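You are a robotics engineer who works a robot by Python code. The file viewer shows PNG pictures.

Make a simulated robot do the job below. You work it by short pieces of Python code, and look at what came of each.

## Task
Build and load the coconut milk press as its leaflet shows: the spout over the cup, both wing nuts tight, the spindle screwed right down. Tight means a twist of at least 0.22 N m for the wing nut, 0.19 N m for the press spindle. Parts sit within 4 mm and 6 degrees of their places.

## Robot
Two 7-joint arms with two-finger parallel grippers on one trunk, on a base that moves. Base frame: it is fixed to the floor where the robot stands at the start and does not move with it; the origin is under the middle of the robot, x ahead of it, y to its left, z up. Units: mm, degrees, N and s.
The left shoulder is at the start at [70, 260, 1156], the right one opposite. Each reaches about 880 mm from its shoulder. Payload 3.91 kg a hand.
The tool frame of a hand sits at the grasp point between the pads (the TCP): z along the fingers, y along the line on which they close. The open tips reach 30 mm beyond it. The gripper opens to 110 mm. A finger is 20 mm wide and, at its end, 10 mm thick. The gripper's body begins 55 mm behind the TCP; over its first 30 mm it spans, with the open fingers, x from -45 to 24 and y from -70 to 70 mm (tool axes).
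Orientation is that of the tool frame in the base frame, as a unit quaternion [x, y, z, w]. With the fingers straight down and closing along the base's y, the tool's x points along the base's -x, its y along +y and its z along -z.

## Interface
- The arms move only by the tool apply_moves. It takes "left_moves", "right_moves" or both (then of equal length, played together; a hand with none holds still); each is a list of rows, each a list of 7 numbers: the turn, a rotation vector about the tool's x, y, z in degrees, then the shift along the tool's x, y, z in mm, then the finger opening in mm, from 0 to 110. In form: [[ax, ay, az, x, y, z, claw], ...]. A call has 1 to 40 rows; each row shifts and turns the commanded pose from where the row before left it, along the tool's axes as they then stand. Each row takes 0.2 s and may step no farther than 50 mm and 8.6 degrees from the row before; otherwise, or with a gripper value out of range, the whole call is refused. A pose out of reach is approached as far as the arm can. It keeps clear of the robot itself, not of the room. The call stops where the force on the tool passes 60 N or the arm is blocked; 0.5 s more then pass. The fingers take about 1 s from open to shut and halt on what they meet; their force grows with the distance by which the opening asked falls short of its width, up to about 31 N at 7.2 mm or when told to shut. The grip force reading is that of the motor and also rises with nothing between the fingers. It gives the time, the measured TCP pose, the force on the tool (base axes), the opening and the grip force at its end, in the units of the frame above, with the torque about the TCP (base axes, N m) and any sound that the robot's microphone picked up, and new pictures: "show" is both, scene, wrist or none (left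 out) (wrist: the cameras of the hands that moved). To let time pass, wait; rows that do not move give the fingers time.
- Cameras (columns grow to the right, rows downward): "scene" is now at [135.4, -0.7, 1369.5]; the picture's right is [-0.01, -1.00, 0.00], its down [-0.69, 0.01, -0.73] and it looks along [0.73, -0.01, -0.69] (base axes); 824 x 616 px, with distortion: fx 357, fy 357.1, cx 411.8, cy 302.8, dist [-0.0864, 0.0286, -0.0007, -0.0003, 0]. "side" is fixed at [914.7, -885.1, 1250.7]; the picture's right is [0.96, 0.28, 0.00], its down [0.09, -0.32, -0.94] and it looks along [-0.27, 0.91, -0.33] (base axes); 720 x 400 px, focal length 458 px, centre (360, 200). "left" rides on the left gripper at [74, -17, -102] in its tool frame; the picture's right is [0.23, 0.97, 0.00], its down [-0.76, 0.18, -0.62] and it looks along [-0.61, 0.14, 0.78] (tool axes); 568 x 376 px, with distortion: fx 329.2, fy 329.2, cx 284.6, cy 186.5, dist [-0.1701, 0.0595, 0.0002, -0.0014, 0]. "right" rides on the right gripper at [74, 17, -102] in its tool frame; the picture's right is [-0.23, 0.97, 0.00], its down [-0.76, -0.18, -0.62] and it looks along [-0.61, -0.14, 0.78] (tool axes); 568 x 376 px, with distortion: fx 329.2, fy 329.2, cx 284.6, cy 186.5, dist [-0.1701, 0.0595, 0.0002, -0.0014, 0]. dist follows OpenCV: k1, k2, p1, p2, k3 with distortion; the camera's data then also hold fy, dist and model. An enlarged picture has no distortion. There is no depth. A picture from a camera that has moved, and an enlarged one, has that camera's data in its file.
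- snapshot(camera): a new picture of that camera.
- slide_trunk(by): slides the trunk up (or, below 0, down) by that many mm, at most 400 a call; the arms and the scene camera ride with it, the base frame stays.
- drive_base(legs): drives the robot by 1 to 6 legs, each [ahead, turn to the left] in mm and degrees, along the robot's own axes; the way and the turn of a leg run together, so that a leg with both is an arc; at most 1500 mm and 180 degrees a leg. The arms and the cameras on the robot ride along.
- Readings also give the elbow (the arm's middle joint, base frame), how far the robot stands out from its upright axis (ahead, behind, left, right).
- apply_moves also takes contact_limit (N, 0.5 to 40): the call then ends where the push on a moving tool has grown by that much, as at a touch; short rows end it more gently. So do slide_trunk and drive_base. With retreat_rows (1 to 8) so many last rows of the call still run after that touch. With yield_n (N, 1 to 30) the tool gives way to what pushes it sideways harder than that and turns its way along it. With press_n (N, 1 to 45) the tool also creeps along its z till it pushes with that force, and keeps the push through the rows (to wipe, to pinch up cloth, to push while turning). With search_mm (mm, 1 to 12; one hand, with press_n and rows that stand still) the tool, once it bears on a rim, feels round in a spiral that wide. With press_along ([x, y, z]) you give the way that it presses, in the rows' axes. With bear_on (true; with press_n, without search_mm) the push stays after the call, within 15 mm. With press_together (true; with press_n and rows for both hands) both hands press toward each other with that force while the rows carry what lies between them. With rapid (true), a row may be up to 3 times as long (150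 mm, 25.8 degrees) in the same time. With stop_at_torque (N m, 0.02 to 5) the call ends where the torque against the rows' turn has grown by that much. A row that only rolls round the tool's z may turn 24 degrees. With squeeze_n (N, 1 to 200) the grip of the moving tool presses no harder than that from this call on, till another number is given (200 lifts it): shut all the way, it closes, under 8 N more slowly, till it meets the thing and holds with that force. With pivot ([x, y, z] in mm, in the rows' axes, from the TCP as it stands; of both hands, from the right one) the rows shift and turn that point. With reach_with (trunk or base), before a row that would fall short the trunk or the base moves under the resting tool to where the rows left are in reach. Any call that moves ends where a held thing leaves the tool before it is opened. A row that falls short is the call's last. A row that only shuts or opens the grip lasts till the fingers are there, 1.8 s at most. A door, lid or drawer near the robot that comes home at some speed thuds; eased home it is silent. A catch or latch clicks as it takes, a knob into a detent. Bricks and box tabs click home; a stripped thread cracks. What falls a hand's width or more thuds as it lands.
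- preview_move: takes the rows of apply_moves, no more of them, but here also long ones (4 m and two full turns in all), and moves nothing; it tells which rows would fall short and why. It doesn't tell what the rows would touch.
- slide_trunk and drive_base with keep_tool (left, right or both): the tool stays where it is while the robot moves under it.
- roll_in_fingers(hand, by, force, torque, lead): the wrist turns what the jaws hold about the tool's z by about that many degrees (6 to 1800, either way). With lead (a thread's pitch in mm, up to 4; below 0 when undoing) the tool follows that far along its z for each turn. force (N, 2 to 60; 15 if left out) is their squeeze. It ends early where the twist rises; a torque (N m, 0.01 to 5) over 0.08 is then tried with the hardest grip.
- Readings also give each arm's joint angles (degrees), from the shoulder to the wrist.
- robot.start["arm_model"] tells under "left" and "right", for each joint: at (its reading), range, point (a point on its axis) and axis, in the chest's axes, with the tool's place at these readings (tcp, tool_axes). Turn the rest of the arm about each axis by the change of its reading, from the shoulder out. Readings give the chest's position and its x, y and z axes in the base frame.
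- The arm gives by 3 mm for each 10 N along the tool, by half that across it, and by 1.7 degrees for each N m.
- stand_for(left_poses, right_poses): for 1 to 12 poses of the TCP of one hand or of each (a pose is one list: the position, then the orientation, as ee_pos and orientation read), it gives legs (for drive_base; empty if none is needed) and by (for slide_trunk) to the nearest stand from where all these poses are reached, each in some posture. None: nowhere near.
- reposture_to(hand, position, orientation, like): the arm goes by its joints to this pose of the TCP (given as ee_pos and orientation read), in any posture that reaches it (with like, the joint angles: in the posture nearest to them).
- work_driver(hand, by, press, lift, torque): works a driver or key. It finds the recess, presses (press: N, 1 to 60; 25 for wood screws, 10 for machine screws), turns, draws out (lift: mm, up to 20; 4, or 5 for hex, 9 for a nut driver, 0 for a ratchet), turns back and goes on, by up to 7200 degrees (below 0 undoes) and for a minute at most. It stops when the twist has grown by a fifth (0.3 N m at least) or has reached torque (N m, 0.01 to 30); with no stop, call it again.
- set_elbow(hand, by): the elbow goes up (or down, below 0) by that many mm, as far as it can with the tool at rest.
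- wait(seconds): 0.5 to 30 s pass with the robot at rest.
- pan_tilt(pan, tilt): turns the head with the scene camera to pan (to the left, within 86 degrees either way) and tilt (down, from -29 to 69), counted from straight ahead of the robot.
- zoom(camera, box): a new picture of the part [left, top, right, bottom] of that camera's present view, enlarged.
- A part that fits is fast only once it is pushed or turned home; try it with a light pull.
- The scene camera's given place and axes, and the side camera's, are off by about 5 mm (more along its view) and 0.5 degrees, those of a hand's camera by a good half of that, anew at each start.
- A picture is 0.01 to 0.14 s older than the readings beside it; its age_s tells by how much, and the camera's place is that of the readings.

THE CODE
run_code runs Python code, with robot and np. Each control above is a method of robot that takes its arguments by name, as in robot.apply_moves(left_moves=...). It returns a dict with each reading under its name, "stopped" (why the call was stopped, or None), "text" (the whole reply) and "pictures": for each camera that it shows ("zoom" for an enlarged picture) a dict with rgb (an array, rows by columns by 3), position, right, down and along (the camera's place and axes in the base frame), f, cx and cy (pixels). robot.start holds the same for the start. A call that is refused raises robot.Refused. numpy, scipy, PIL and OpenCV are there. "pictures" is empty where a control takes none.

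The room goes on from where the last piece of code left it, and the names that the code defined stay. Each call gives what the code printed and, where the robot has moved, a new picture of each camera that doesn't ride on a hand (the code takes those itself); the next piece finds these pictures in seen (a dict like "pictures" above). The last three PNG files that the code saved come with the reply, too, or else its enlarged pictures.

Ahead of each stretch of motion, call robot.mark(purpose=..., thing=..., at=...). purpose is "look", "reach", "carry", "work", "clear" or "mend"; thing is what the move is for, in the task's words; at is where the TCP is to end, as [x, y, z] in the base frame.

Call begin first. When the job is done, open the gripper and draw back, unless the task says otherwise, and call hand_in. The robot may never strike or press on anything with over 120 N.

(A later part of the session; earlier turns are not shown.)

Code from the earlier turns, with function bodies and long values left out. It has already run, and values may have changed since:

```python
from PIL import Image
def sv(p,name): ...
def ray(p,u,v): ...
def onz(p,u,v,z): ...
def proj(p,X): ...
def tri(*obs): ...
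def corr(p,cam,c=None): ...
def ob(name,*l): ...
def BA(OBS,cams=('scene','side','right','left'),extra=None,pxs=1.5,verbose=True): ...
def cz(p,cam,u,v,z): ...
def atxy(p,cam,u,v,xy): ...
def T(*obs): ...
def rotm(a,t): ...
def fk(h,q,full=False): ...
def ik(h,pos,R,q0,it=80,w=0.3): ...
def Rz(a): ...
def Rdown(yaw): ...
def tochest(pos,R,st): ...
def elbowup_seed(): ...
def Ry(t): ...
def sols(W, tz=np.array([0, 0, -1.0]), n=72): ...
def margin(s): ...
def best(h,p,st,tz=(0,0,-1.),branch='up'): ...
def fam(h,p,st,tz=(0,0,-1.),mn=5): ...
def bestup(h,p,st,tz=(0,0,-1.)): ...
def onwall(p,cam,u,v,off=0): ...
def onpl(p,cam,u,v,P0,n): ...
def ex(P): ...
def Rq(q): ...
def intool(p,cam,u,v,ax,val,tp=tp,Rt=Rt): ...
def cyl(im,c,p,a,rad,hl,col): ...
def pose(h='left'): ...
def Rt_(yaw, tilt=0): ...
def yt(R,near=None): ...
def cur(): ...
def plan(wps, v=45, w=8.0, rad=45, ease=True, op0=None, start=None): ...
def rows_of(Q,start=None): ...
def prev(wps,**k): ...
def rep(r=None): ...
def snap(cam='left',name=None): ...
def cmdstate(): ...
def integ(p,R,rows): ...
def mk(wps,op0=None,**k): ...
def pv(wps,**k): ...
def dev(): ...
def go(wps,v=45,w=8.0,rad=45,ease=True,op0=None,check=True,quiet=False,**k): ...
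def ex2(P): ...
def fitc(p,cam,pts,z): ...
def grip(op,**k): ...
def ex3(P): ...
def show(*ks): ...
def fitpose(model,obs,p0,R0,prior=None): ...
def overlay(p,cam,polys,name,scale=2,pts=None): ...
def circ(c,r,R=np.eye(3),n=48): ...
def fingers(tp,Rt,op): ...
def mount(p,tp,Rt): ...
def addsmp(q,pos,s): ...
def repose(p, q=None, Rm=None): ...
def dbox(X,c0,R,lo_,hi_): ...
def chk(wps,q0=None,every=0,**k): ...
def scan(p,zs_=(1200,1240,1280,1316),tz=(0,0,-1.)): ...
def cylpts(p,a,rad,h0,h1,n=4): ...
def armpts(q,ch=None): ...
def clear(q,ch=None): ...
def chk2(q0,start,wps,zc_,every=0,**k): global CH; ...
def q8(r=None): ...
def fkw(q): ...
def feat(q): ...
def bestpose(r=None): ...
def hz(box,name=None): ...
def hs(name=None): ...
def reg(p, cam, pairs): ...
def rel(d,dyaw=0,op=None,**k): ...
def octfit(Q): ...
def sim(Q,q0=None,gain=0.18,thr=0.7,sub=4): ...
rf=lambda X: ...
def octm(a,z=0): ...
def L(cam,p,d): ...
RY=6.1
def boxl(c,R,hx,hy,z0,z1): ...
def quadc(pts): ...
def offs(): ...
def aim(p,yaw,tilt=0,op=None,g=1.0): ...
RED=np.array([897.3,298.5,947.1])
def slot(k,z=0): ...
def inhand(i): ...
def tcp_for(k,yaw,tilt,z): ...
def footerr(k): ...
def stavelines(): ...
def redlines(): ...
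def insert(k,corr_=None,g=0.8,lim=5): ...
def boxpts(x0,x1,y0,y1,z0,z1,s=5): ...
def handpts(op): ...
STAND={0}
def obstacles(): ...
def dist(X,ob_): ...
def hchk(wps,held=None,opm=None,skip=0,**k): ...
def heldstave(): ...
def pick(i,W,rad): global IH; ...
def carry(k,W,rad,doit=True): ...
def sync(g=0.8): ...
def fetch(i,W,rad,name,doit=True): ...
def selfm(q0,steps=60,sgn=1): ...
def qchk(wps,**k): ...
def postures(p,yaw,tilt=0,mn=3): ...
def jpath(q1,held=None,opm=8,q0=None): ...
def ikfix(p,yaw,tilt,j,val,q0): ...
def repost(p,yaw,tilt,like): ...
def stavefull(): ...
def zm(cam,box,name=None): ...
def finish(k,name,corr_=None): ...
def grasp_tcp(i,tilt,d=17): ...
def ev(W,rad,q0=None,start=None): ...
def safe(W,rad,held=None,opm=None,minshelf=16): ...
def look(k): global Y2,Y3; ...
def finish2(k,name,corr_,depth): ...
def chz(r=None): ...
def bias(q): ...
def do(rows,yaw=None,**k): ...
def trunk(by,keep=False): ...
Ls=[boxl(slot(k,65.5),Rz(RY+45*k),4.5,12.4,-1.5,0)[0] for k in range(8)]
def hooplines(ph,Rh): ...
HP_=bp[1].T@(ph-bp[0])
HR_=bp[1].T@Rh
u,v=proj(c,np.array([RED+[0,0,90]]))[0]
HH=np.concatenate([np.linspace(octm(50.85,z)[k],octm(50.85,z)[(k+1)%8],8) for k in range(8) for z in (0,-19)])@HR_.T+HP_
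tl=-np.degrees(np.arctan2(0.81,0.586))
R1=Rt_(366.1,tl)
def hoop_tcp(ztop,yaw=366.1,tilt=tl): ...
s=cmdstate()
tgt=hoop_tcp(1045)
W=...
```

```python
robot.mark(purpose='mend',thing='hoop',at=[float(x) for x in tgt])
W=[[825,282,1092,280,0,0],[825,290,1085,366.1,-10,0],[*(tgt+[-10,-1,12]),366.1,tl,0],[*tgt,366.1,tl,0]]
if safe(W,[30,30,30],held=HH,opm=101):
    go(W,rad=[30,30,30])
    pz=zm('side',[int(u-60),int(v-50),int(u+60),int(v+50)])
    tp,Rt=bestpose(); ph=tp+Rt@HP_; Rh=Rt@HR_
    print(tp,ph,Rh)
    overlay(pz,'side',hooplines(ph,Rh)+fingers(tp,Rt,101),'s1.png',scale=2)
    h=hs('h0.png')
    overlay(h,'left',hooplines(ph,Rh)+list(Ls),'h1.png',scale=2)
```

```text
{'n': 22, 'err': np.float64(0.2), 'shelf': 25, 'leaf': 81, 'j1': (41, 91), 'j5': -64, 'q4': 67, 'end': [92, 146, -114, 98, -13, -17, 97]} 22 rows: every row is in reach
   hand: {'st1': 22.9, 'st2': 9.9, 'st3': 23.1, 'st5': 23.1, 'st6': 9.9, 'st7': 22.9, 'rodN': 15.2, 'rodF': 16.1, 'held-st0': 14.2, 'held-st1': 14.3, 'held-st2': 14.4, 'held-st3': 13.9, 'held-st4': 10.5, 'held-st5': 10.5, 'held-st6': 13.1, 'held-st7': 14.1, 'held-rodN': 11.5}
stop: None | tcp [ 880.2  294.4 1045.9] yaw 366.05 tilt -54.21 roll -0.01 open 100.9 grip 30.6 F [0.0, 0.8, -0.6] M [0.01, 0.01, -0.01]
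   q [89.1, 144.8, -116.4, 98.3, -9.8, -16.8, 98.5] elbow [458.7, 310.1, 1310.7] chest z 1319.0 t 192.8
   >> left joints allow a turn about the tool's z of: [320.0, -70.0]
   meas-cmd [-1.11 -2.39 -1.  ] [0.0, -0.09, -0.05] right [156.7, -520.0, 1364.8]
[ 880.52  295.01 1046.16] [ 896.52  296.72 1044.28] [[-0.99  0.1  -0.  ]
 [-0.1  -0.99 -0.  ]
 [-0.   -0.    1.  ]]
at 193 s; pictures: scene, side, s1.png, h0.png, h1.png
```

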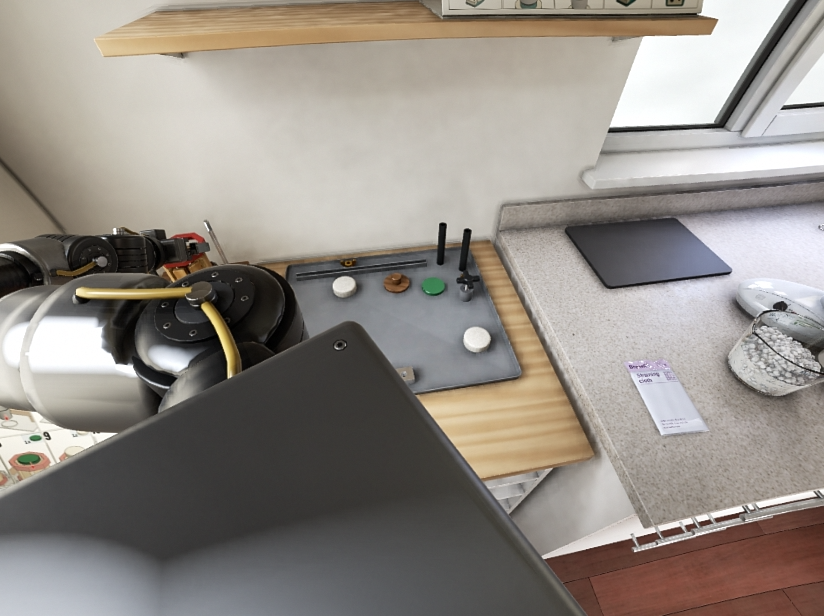

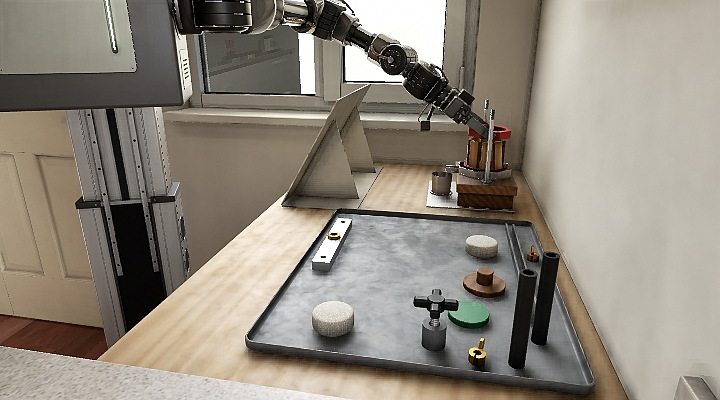

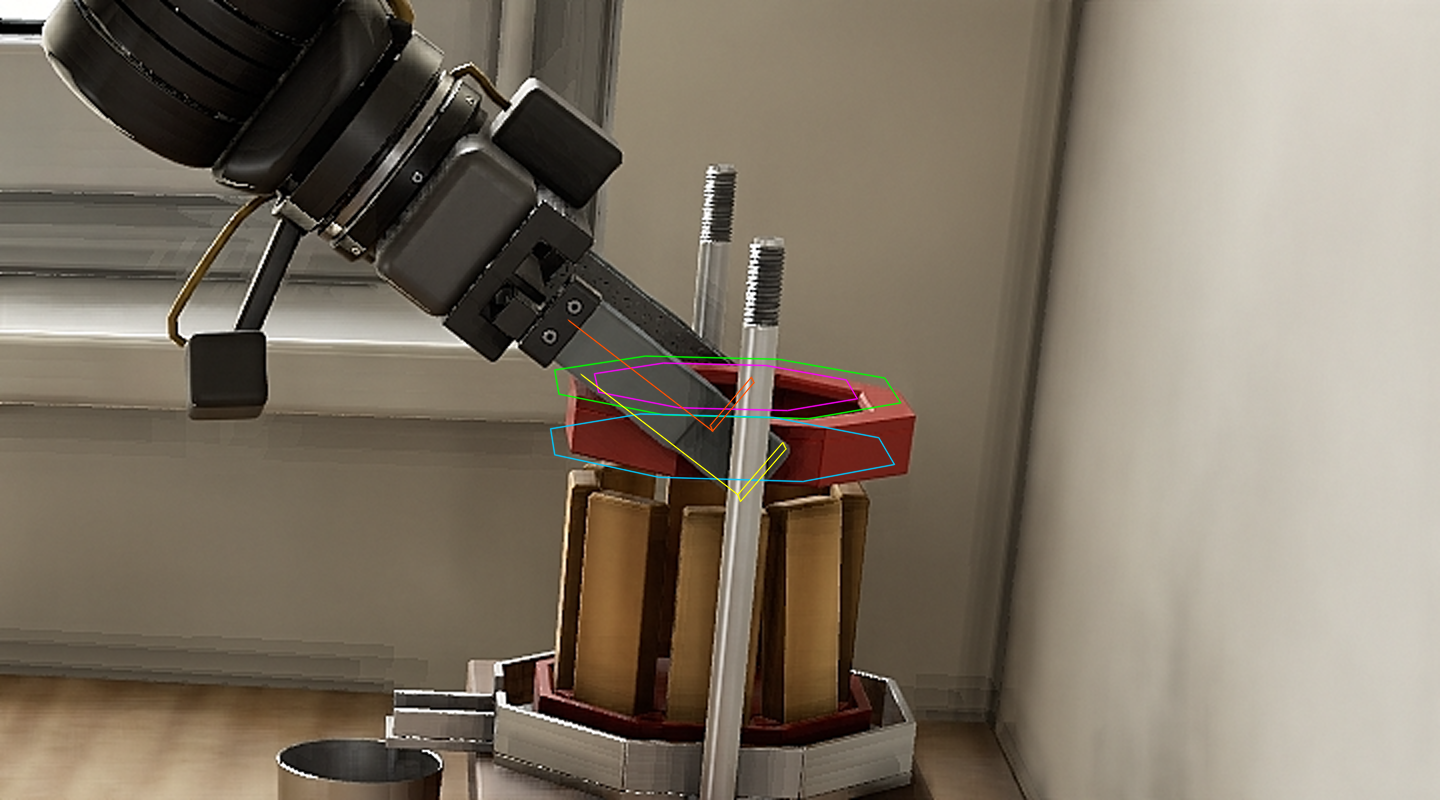

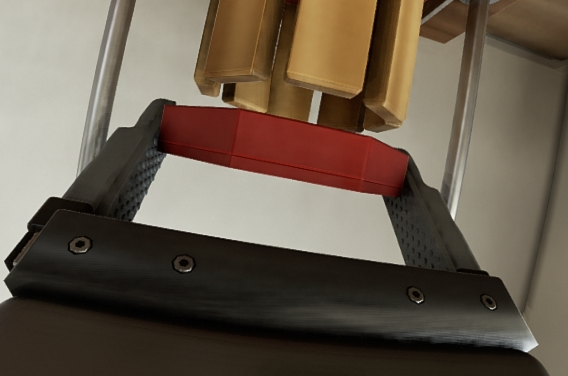

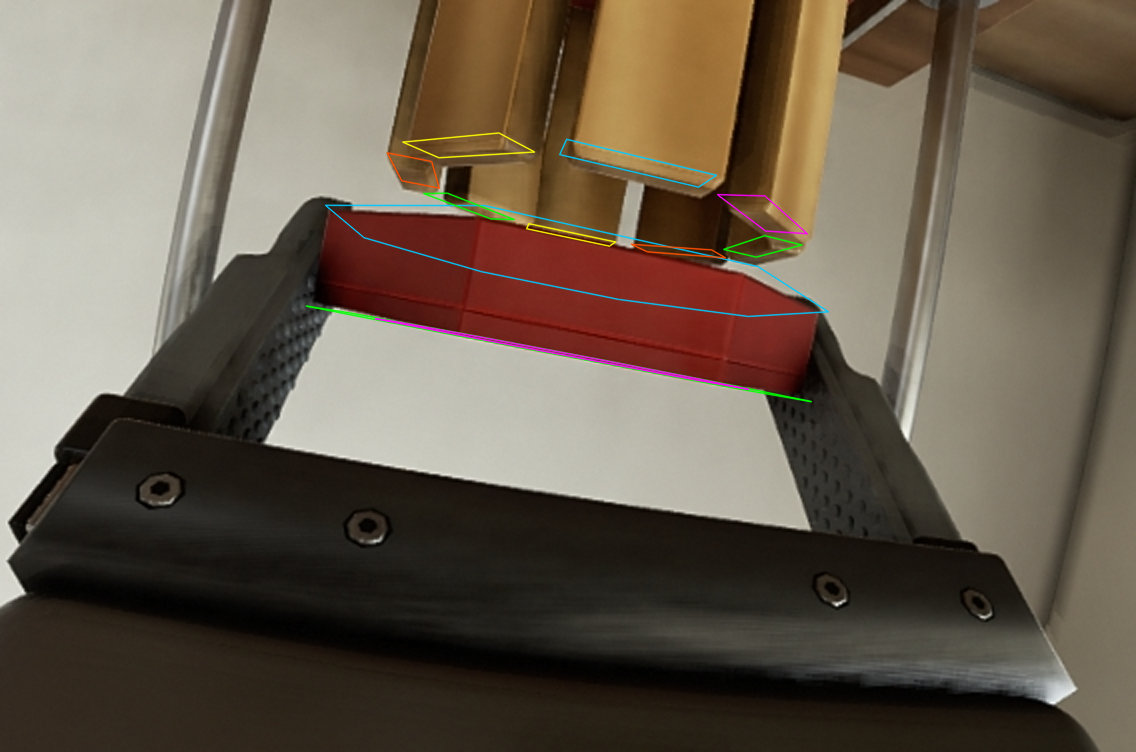

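```python
pa=zm('side',[int(u-28),int(v-13),int(u+28),int(v+18)],'a.png')
pb=hz([140,40,440,238],'b.png')
print(pa['rgb'].shape,pb['rgb'].shape)
for k in range(8): print(k, proj(corr(pa,'side'),ph+Rh@octm(50.85,0)[k]), proj(corr(pa,'side'),ph+Rh@octm(50.85,-19)[k]),'|',proj(corr(pb,'left'),ph+Rh@octm(50.85,0)[k]), proj(corr(pb,'left'),ph+Rh@octm(50.85,-19)[k]))
im=Image.open('a.png'); im.resize((im.width*2,im.height*2),Image.BICUBIC).save('a.png')
im=Image.open('b.png'); im.resize((im.width*2,im.height*2),Image.BICUBIC).save('b.png')
```

```text
(400, 720, 3) (377, 568, 3)
0 [[ 99.59 156.75]] [[ 92.74 254.34]] | [[174.03 246.17]] [[195.61 128.97]]
1 [[267.81 190.1 ]] [[259.8  290.39]] | [[ 32.45 218.04]] [[ 48.66 125.63]]
2 [[501.06 196.27]] [[491.65 297.2 ]] | [[ 73.71 224.78]] [[ 85.86 156.53]]
3 [[648.71 170.8 ]] [[638.66 269.87]] | [[182.88 245.02]] [[193.27 188.78]]
4 [[623.14 130.99]] [[613.57 226.94]] | [[304.71 268.15]] [[315.18 213.72]]
5 [[452.74 100.79]] [[444.34 194.26]] | [[419.28 290.34]] [[431.68 228.16]]
6 [[238.19  95.7 ]] [[230.96 188.62]] | [[490.51 304.82]] [[507.15 223.21]]
7 [[ 92.68 118.01]] [[ 86.1  212.58]] | [[419.4  292.57]] [[441.27 182.99]]
at 193 s; pictures: a.png, b.png
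```

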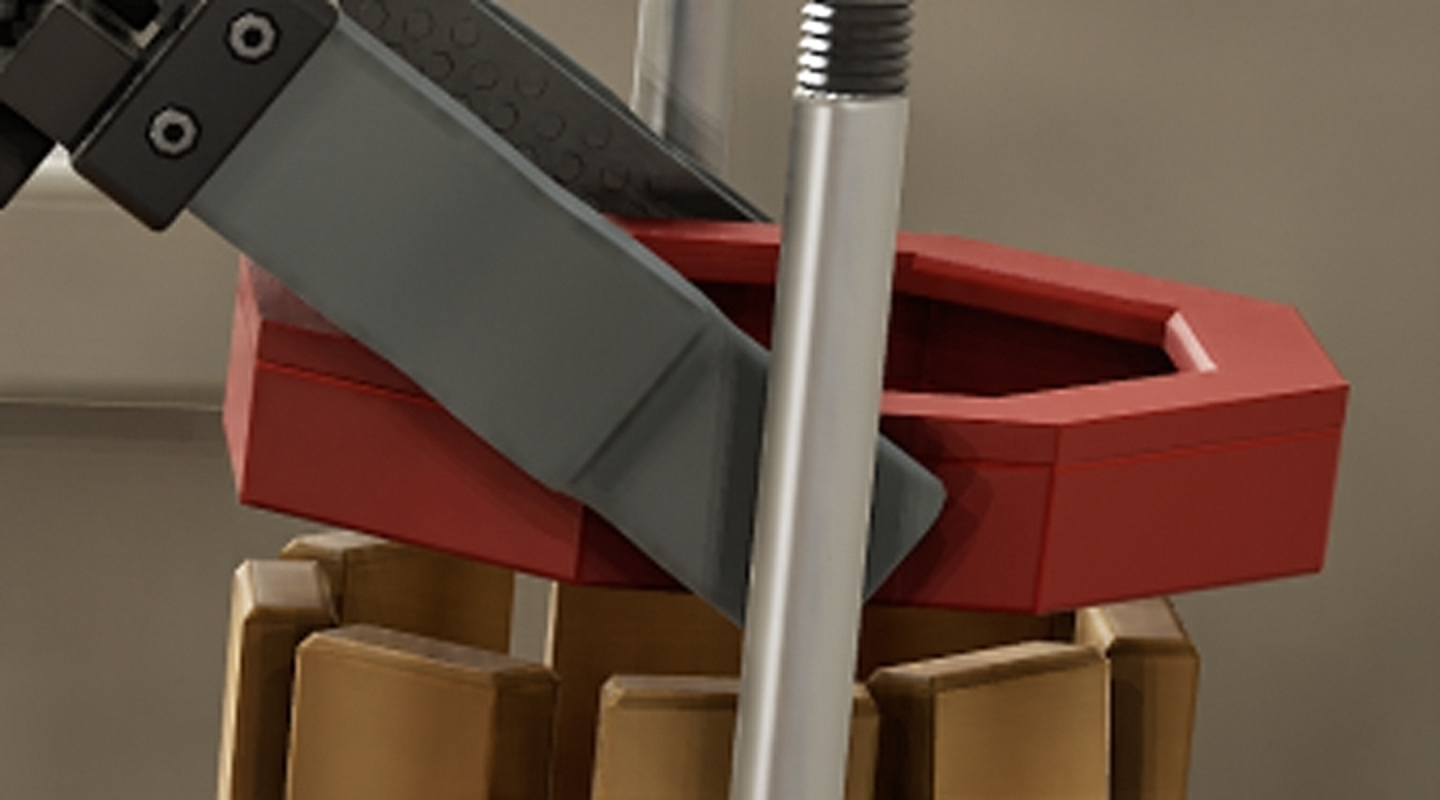

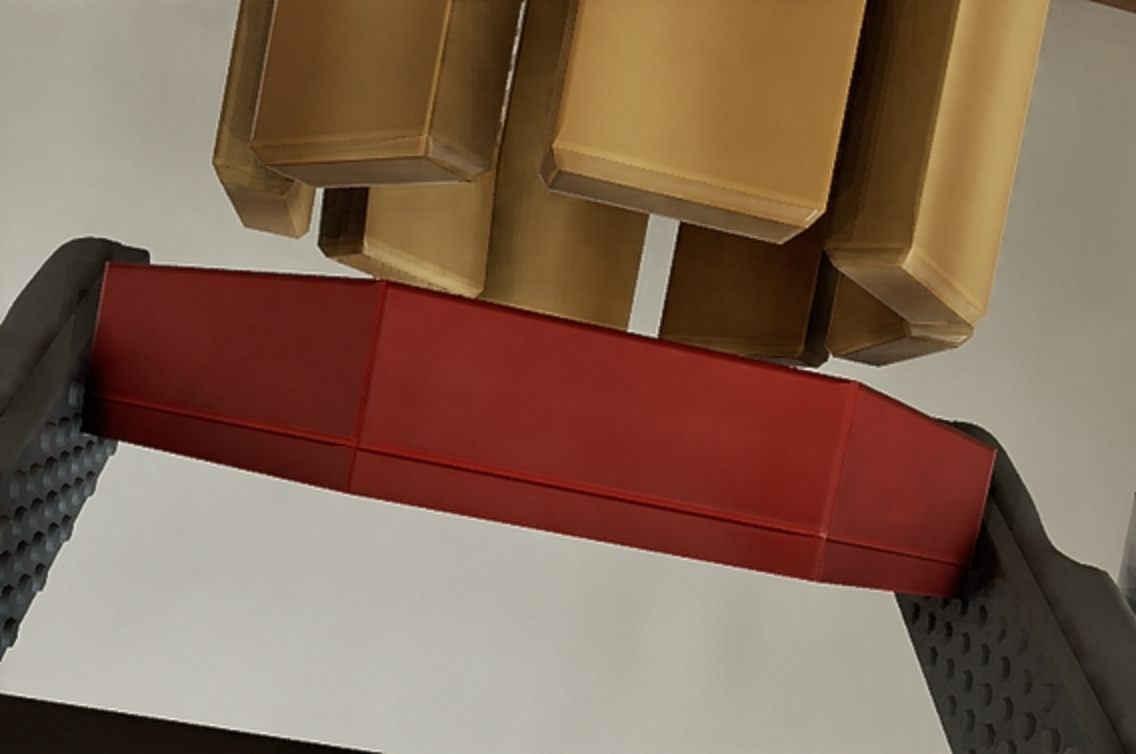

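```python
def hf(x): return (x+0.5)/2-0.5
for th in (18,19):
    model={('t',k):octm(50.85,0)[k] for k in range(8)}; model.update({('b',k):octm(50.85,-th)[k] for k in range(8)})
    so={('t',0):(262,319),('t',2):(1057,425),('t',3):(1350,385),('t',4):(1296,307),('t',5):(950,236),('b',0):(242,500),('b',1):(580,581),('b',2):(1036,612),('b',3):(1320,571),('b',7):(222,420)}
    ho={('t',0):(350,492),('t',7):(818,581),('t',1):(82,432),('b',0):(383,280),('b',7):(857,382),('b',1):(108,264),('b',6):(996,452)}
    os_=[(k,'side',pa,hf(a),hf(b)) for k,(a,b) in so.items()]; oh=[(k,'left',pb,hf(a),hf(b)) for k,(a,b) in ho.items()]
    for nm,o,pr in (('side',os_,[5,2,5,5,5,5]),('hand',oh,None),('both',os_+oh,None)):
        p1,R1=fitpose(model,o,ph,Rh,pr); print(th,nm,p1,R1[:,2],np.degrees(np.arctan2(-R1[1,0],-R1[0,0])))
# staves as seen by both cameras
overlay(pa,'side',list(Ls),'a1.png',scale=2)
overlay(pb,'left',list(Ls),'b1.png',scale=2)
```

```text
res mm [0.34, 0.58, 0.09, 0.2, 0.21, 0.33, 0.46, 0.13, 0.42, 0.2] delta [5.21, 3.62, -2.7, -0.59, 2.22, 0.48]
18 side [ 901.73  300.34 1041.59] [0.04 0.01 1.  ] 6.3964376415864095
  res mm [0.22, 0.14, 0.18, 0.29, 0.07, 0.14, 0.09] delta [4.81, 0.75, -1.11, -0.1, 1.24, 0.56]
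18 hand [ 901.33  297.47 1043.17] [ 0.02 -0.    1.  ] 6.474884636985311
  res mm [0.56, 0.64, 0.23, 0.21, 0.4, 0.46, 0.51, 0.19, 0.51, 0.43, 0.22, 0.26, 0.23, 0.32, 0.01, 0.32, 0.86] delta [5.24, 0.81, -2.03, -0.46, 2.31, 0.51]
18 both [ 901.75  297.53 1042.26] [0.04 0.   1.  ] 6.421409545286422
  res mm [1.0, 1.04, 0.39, 0.29, 0.32, 0.5, 0.65, 0.56, 0.79, 0.54] delta [5.25, 4.71, -2.43, -0.83, 2.41, 0.5]
19 side [ 901.77  301.43 1041.85] [0.04 0.01 1.  ] 6.41010864872212
  res mm [0.47, 0.63, 0.65, 0.69, 0.41, 0.57, 0.2] delta [5.11, 0.78, -0.24, 0.16, 0.82, 0.57]
19 hand [ 901.63  297.5  1044.04] [ 0.01 -0.01  1.  ] 6.4943592811770765
  res mm [1.14, 1.01, 0.53, 0.54, 0.8, 0.58, 0.79, 0.72, 0.85, 0.43, 0.83, 0.67, 0.4, 0.35, 0.41, 0.77, 1.39] delta [5.3, 0.84, -1.55, -0.52, 2.47, 0.52]
19 both [ 901.82  297.57 1042.74] [0.04 0.01 1.  ] 6.429920112466014
at 193 s; pictures: a1.png, b1.png
```

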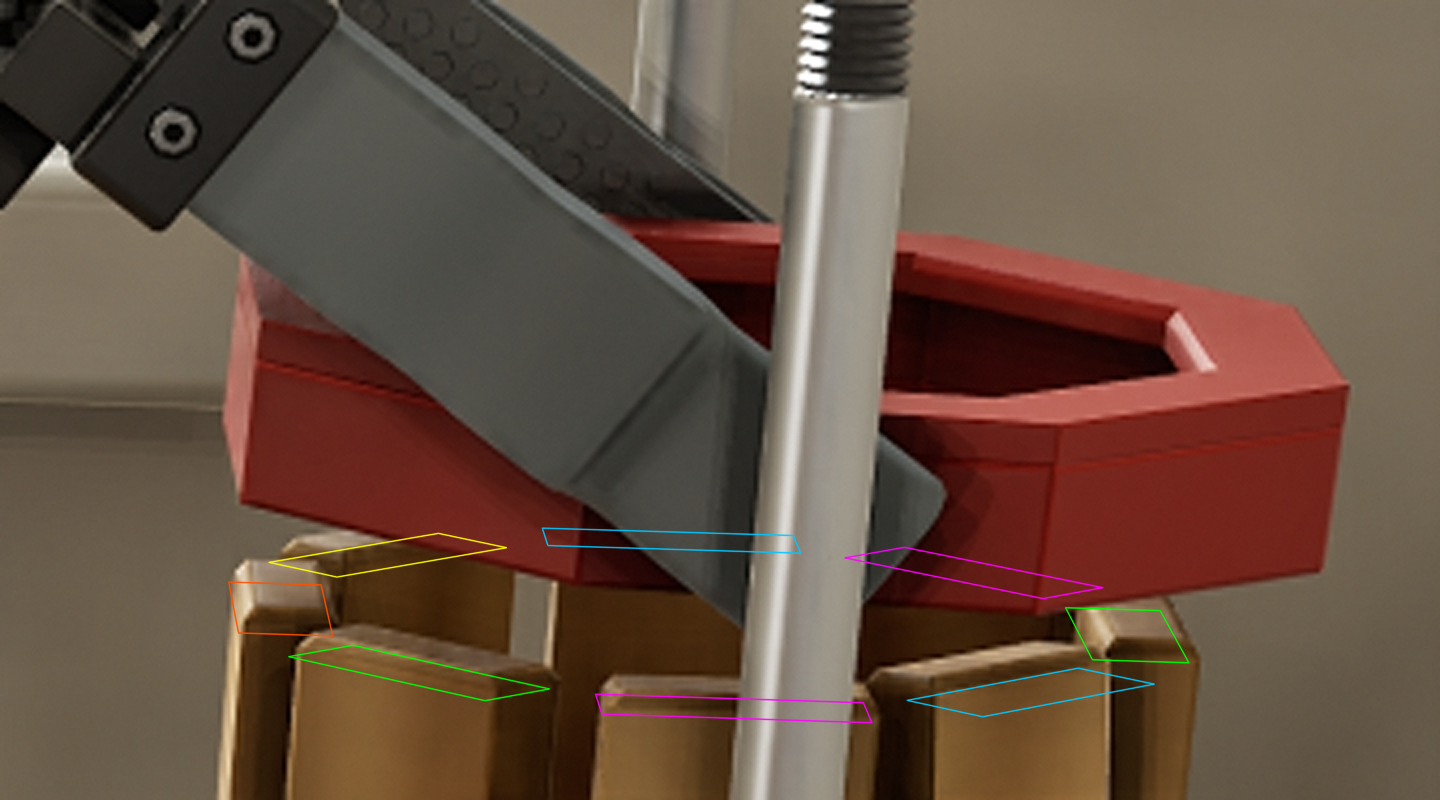

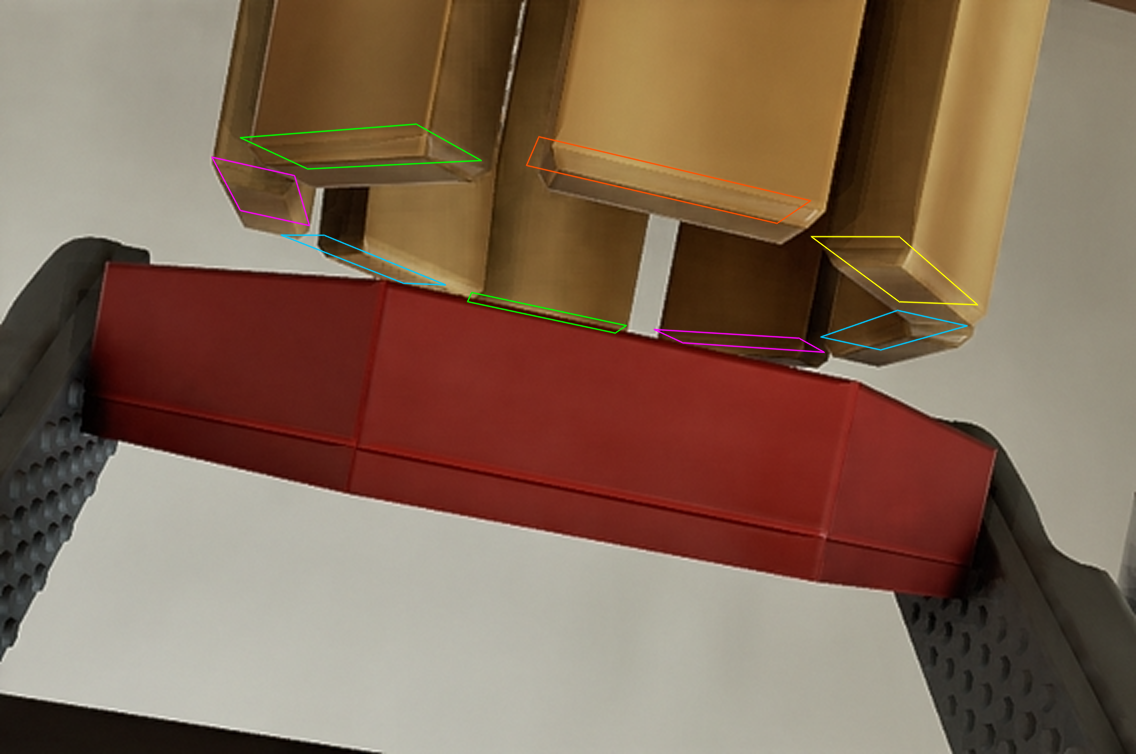

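```python
pc=zm('side',[int(u-32),int(v-2),int(u+32),int(v+42)],'c.png')
def stl(k,dz=0):
    return boxl(slot(k),Rz(RY+45*k),4.5,12.5,0,66.5)
Lb=[]
for k in (5,6,7,0): Lb+=list(stl(k))
overlay(pc,'side',Lb,'c1.png',scale=2)
im=Image.open('c.png'); im.resize((im.width*2,im.height*2),Image.BICUBIC).save('c.png')
```

```text
at 193 s; pictures: c1.png, c.png
```

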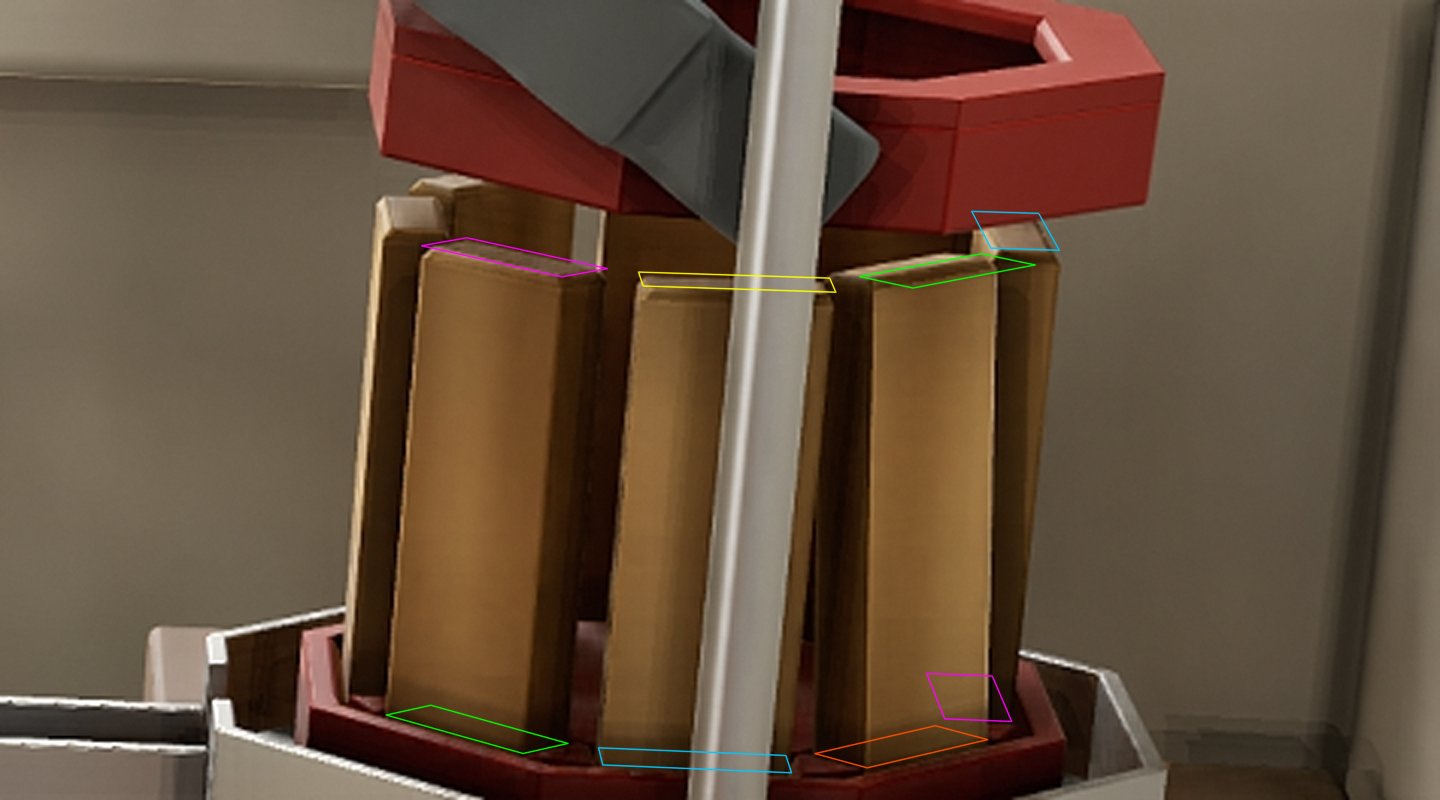

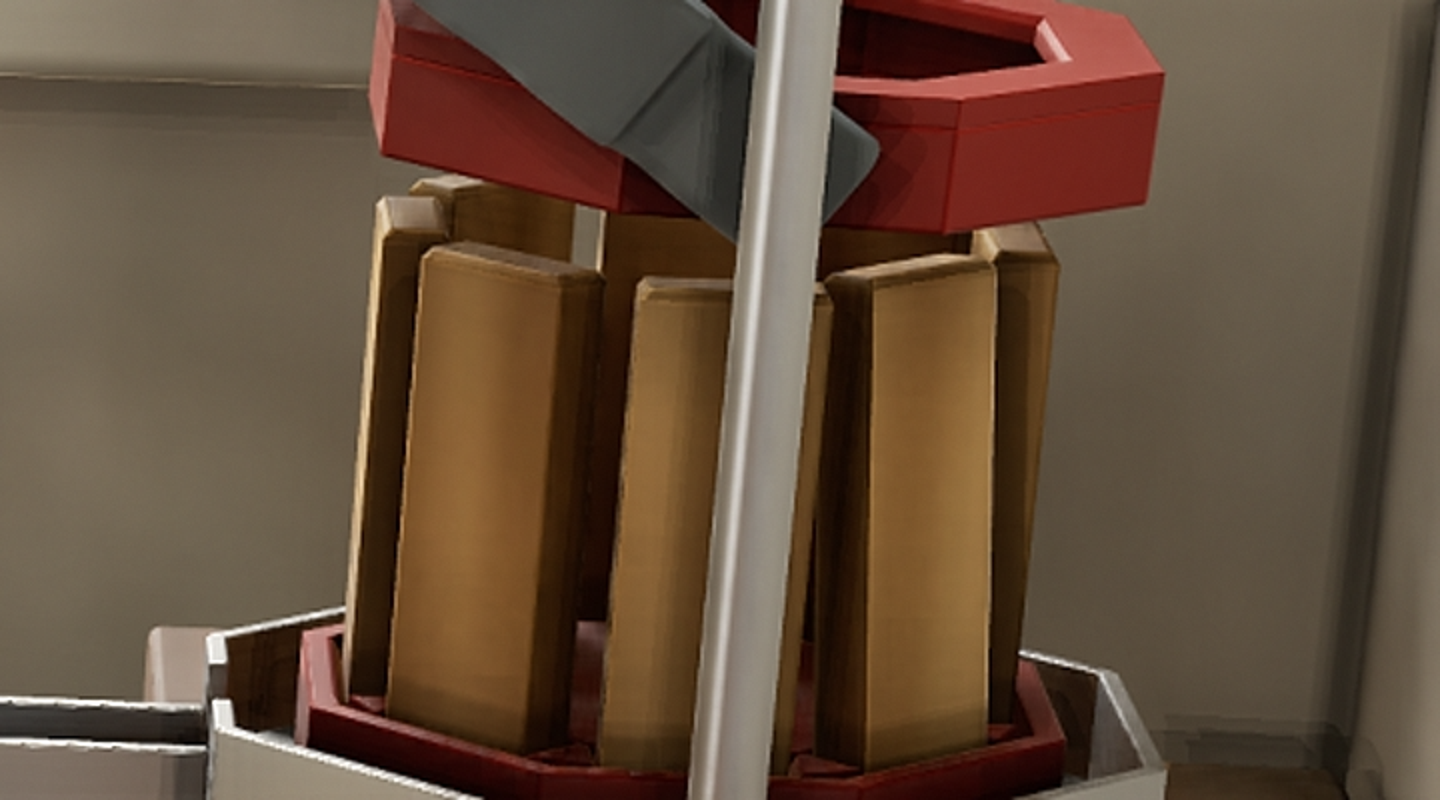

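```python
th=18
model={('t',k):octm(50.85,0)[k] for k in range(8)}; model.update({('b',k):octm(50.85,-th)[k] for k in range(8)})
p1,R1=fitpose(model,os_+oh,ph,Rh,None)
HP_=Rt.T@(p1-tp); HR_=Rt.T@R1; print(HP_)
def hooplines(ph,Rh): return [np.array([ph+Rh@octm(a,z)[k%8] for k in range(9)]) for a,z in ((50.85,0),(38.65,0),(50.85,-18))]
HH=np.concatenate([np.linspace(octm(50.85,z)[k],octm(50.85,z)[(k+1)%8],8) for k in range(8) for z in (0,-18)])@HR_.T+HP_
tl=-56.2; yw=365.9
CC=np.array([897.7,299.0])
t=np.array([*CC,1035.5])-Rt_(yw,tl)@HP_; print(t,Rt_(yw,tl)@HR_, offs())
robot.mark(purpose='mend',thing='hoop',at=[float(x) for x in t])
go([aim(t,yw,tl,0,g=0.7)],v=10)
tp,Rt=bestpose(); ph=tp+Rt@HP_; Rh=Rt@HR_; print(ph,Rh[:,2])
pa=zm('side',[int(u-28),int(v-11),int(u+28),int(v+20)]); pb=hz([140,40,440,238])
overlay(pa,'side',hooplines(ph,Rh),'a1.png',scale=2); overlay(pb,'left',hooplines(ph,Rh)+list(Ls),'b1.png',scale=2)
```

```text
res mm [0.56, 0.64, 0.23, 0.21, 0.4, 0.46, 0.51, 0.19, 0.51, 0.43, 0.22, 0.26, 0.23, 0.32, 0.01, 0.32, 0.86] delta [5.24, 0.81, -2.03, -0.46, 2.31, 0.51]
[-9.34  0.25 19.62]
[ 876.34  296.54 1038.65] [[-0.99  0.11  0.  ]
 [-0.11 -0.99  0.  ]
 [ 0.    0.    1.  ]] [-0.71 -1.75 -0.77]
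stop: None | tcp [ 876.5  295.9 1037.2] yaw 366.37 tilt -56.17 roll 0.24 open 100.9 grip 31.0 F [-0.1, 0.0, -0.4] M [0.0, -0.03, -0.01]
   q [89.8, 145.5, -119.3, 98.7, -4.9, -17.3, 96.5] elbow [456.0, 310.9, 1299.5] chest z 1317.5 t 193.4
   >> left joints allow a turn about the tool's z of: [310.0, -70.0]
   meas-cmd [-0.33 -1.87 -1.99] [0.24, 0.05, 0.47] right [156.8, -519.6, 1365.1]
[ 897.8   298.52 1034.66] [ 0. -0.  1.]
at 193 s; pictures: scene, side, a1.png, b1.png
```

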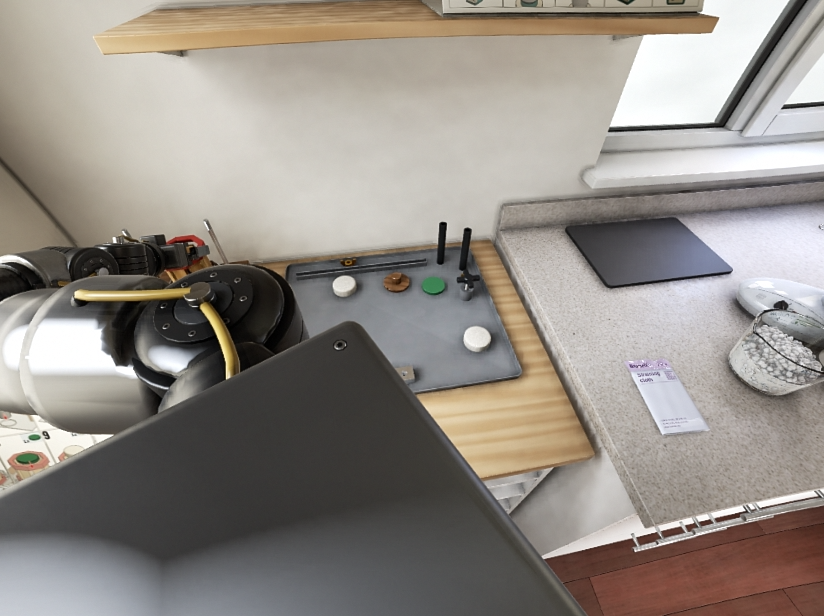

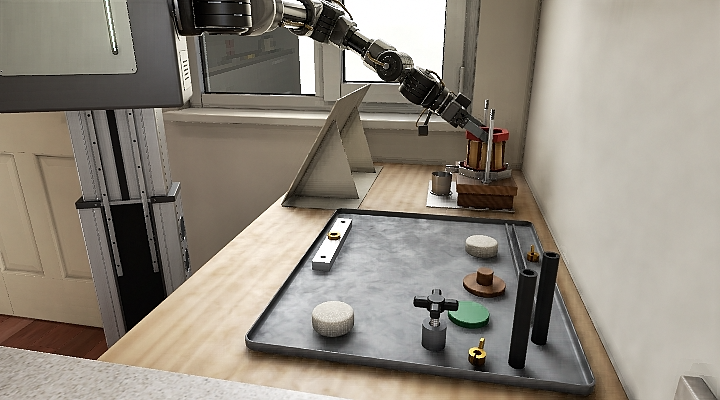

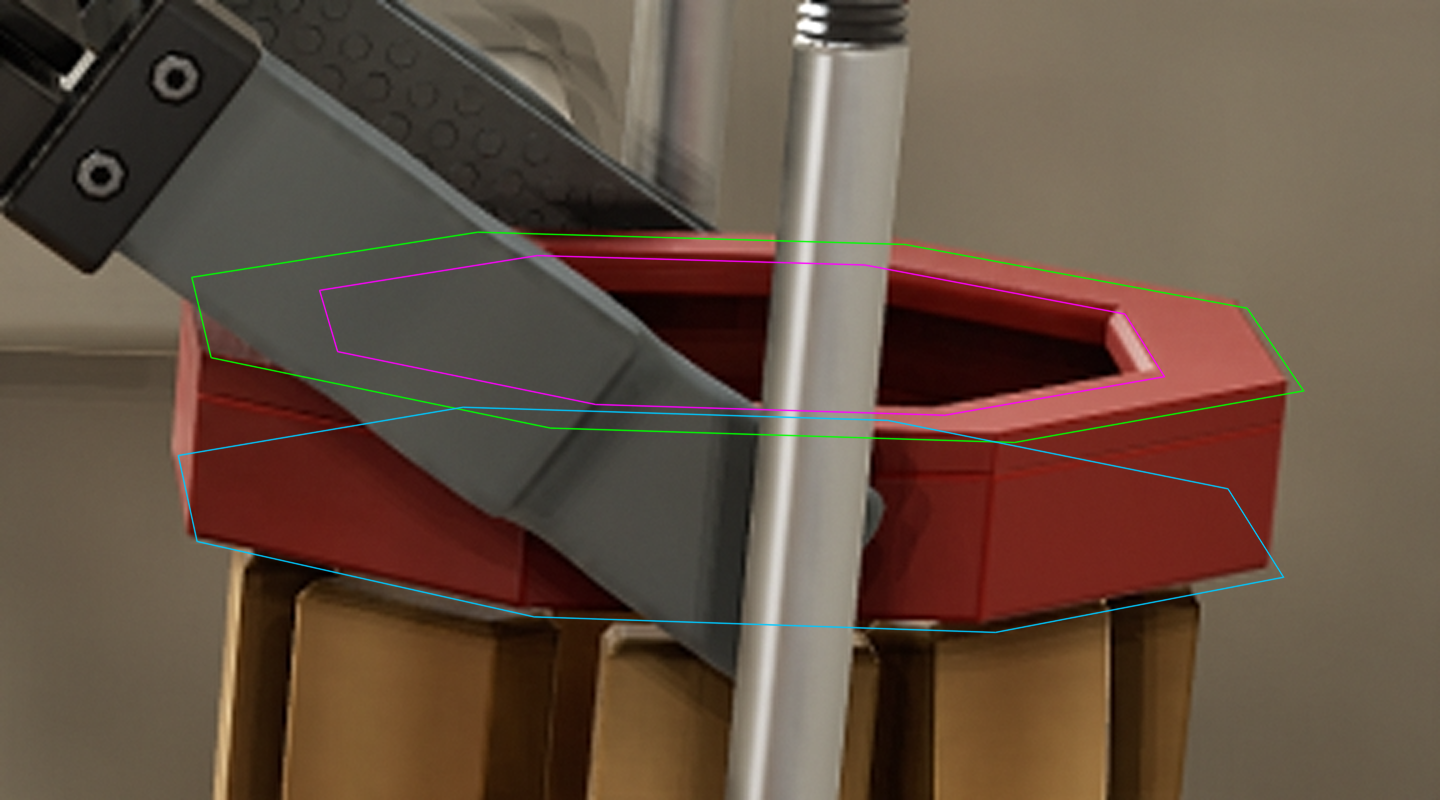

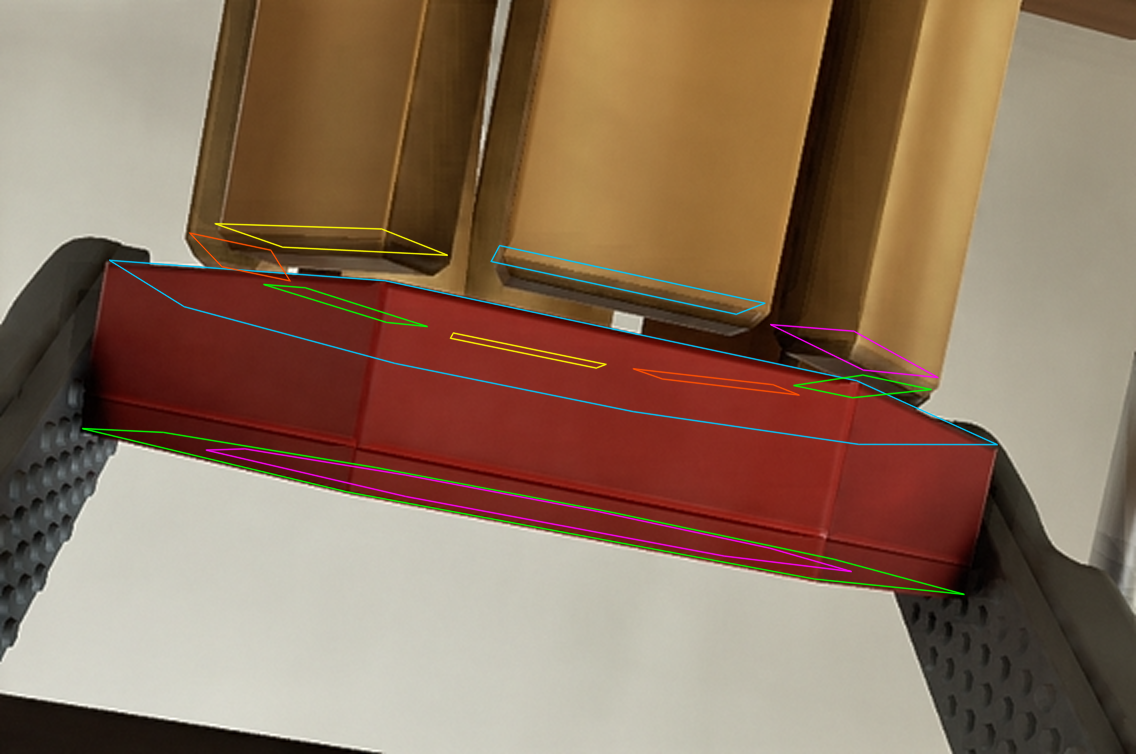

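```python
robot.mark(purpose='mend',thing='hoop',at=[877,297,1019])
r=go([rel([0.8,0.3,-3]),rel([0.8,0.3,-22])],v=4,ease=False,rad=1,contact_limit=4)
tp,Rt=bestpose(); ph=tp+Rt@HP_; Rh=Rt@HR_; print(ph,Rh[:,2],cmdstate())
pa=zm('side',[int(u-28),int(v-5),int(u+28),int(v+26)]); pb=hz([140,40,440,238])
overlay(pa,'side',hooplines(np.array([*CC,1016.7]),Rz(RY)),'a1.png',scale=2); overlay(pb,'left',hooplines(ph,Rh)+list(Ls),'b1.png',scale=2)
```

```text
stop: stopped in row 6 (left hand): the force on the tool changed by as much as was asked; the commanded pose now lies on the row's line, as far along as the tool got | tcp [ 878.1  296.9 1020. ] yaw 366.31 tilt -56.17 roll 0.14 open 100.9 grip 31.1 F [0.2, 0.0, -0.1] M [-0.02, 0.01, 0.01]
   q [86.4, 141.8, -126.1, 96.8, 3.3, -16.9, 99.9] elbow [476.2, 313.4, 1313.3] chest z 1317.1 t 195.4
   >> left joints allow a turn about the tool's z of: [320.0, -80.0]
   >> stopped in row 6 (left hand): the force on the tool changed by as much as was asked; the commanded pose now lies on the row's line, as far along as the tool got
   meas-cmd [ 0.47 -1.17  0.  ] [0.14, 0.05, 0.41] right [157.2, -519.8, 1364.8]
[ 899.04  299.32 1016.49] [ 0.01 -0.    1.  ] [ 877.63  298.07 1020.    365.9   -56.2     0.  ]
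at 196 s; pictures: scene, side, a1.png, b1.png
```

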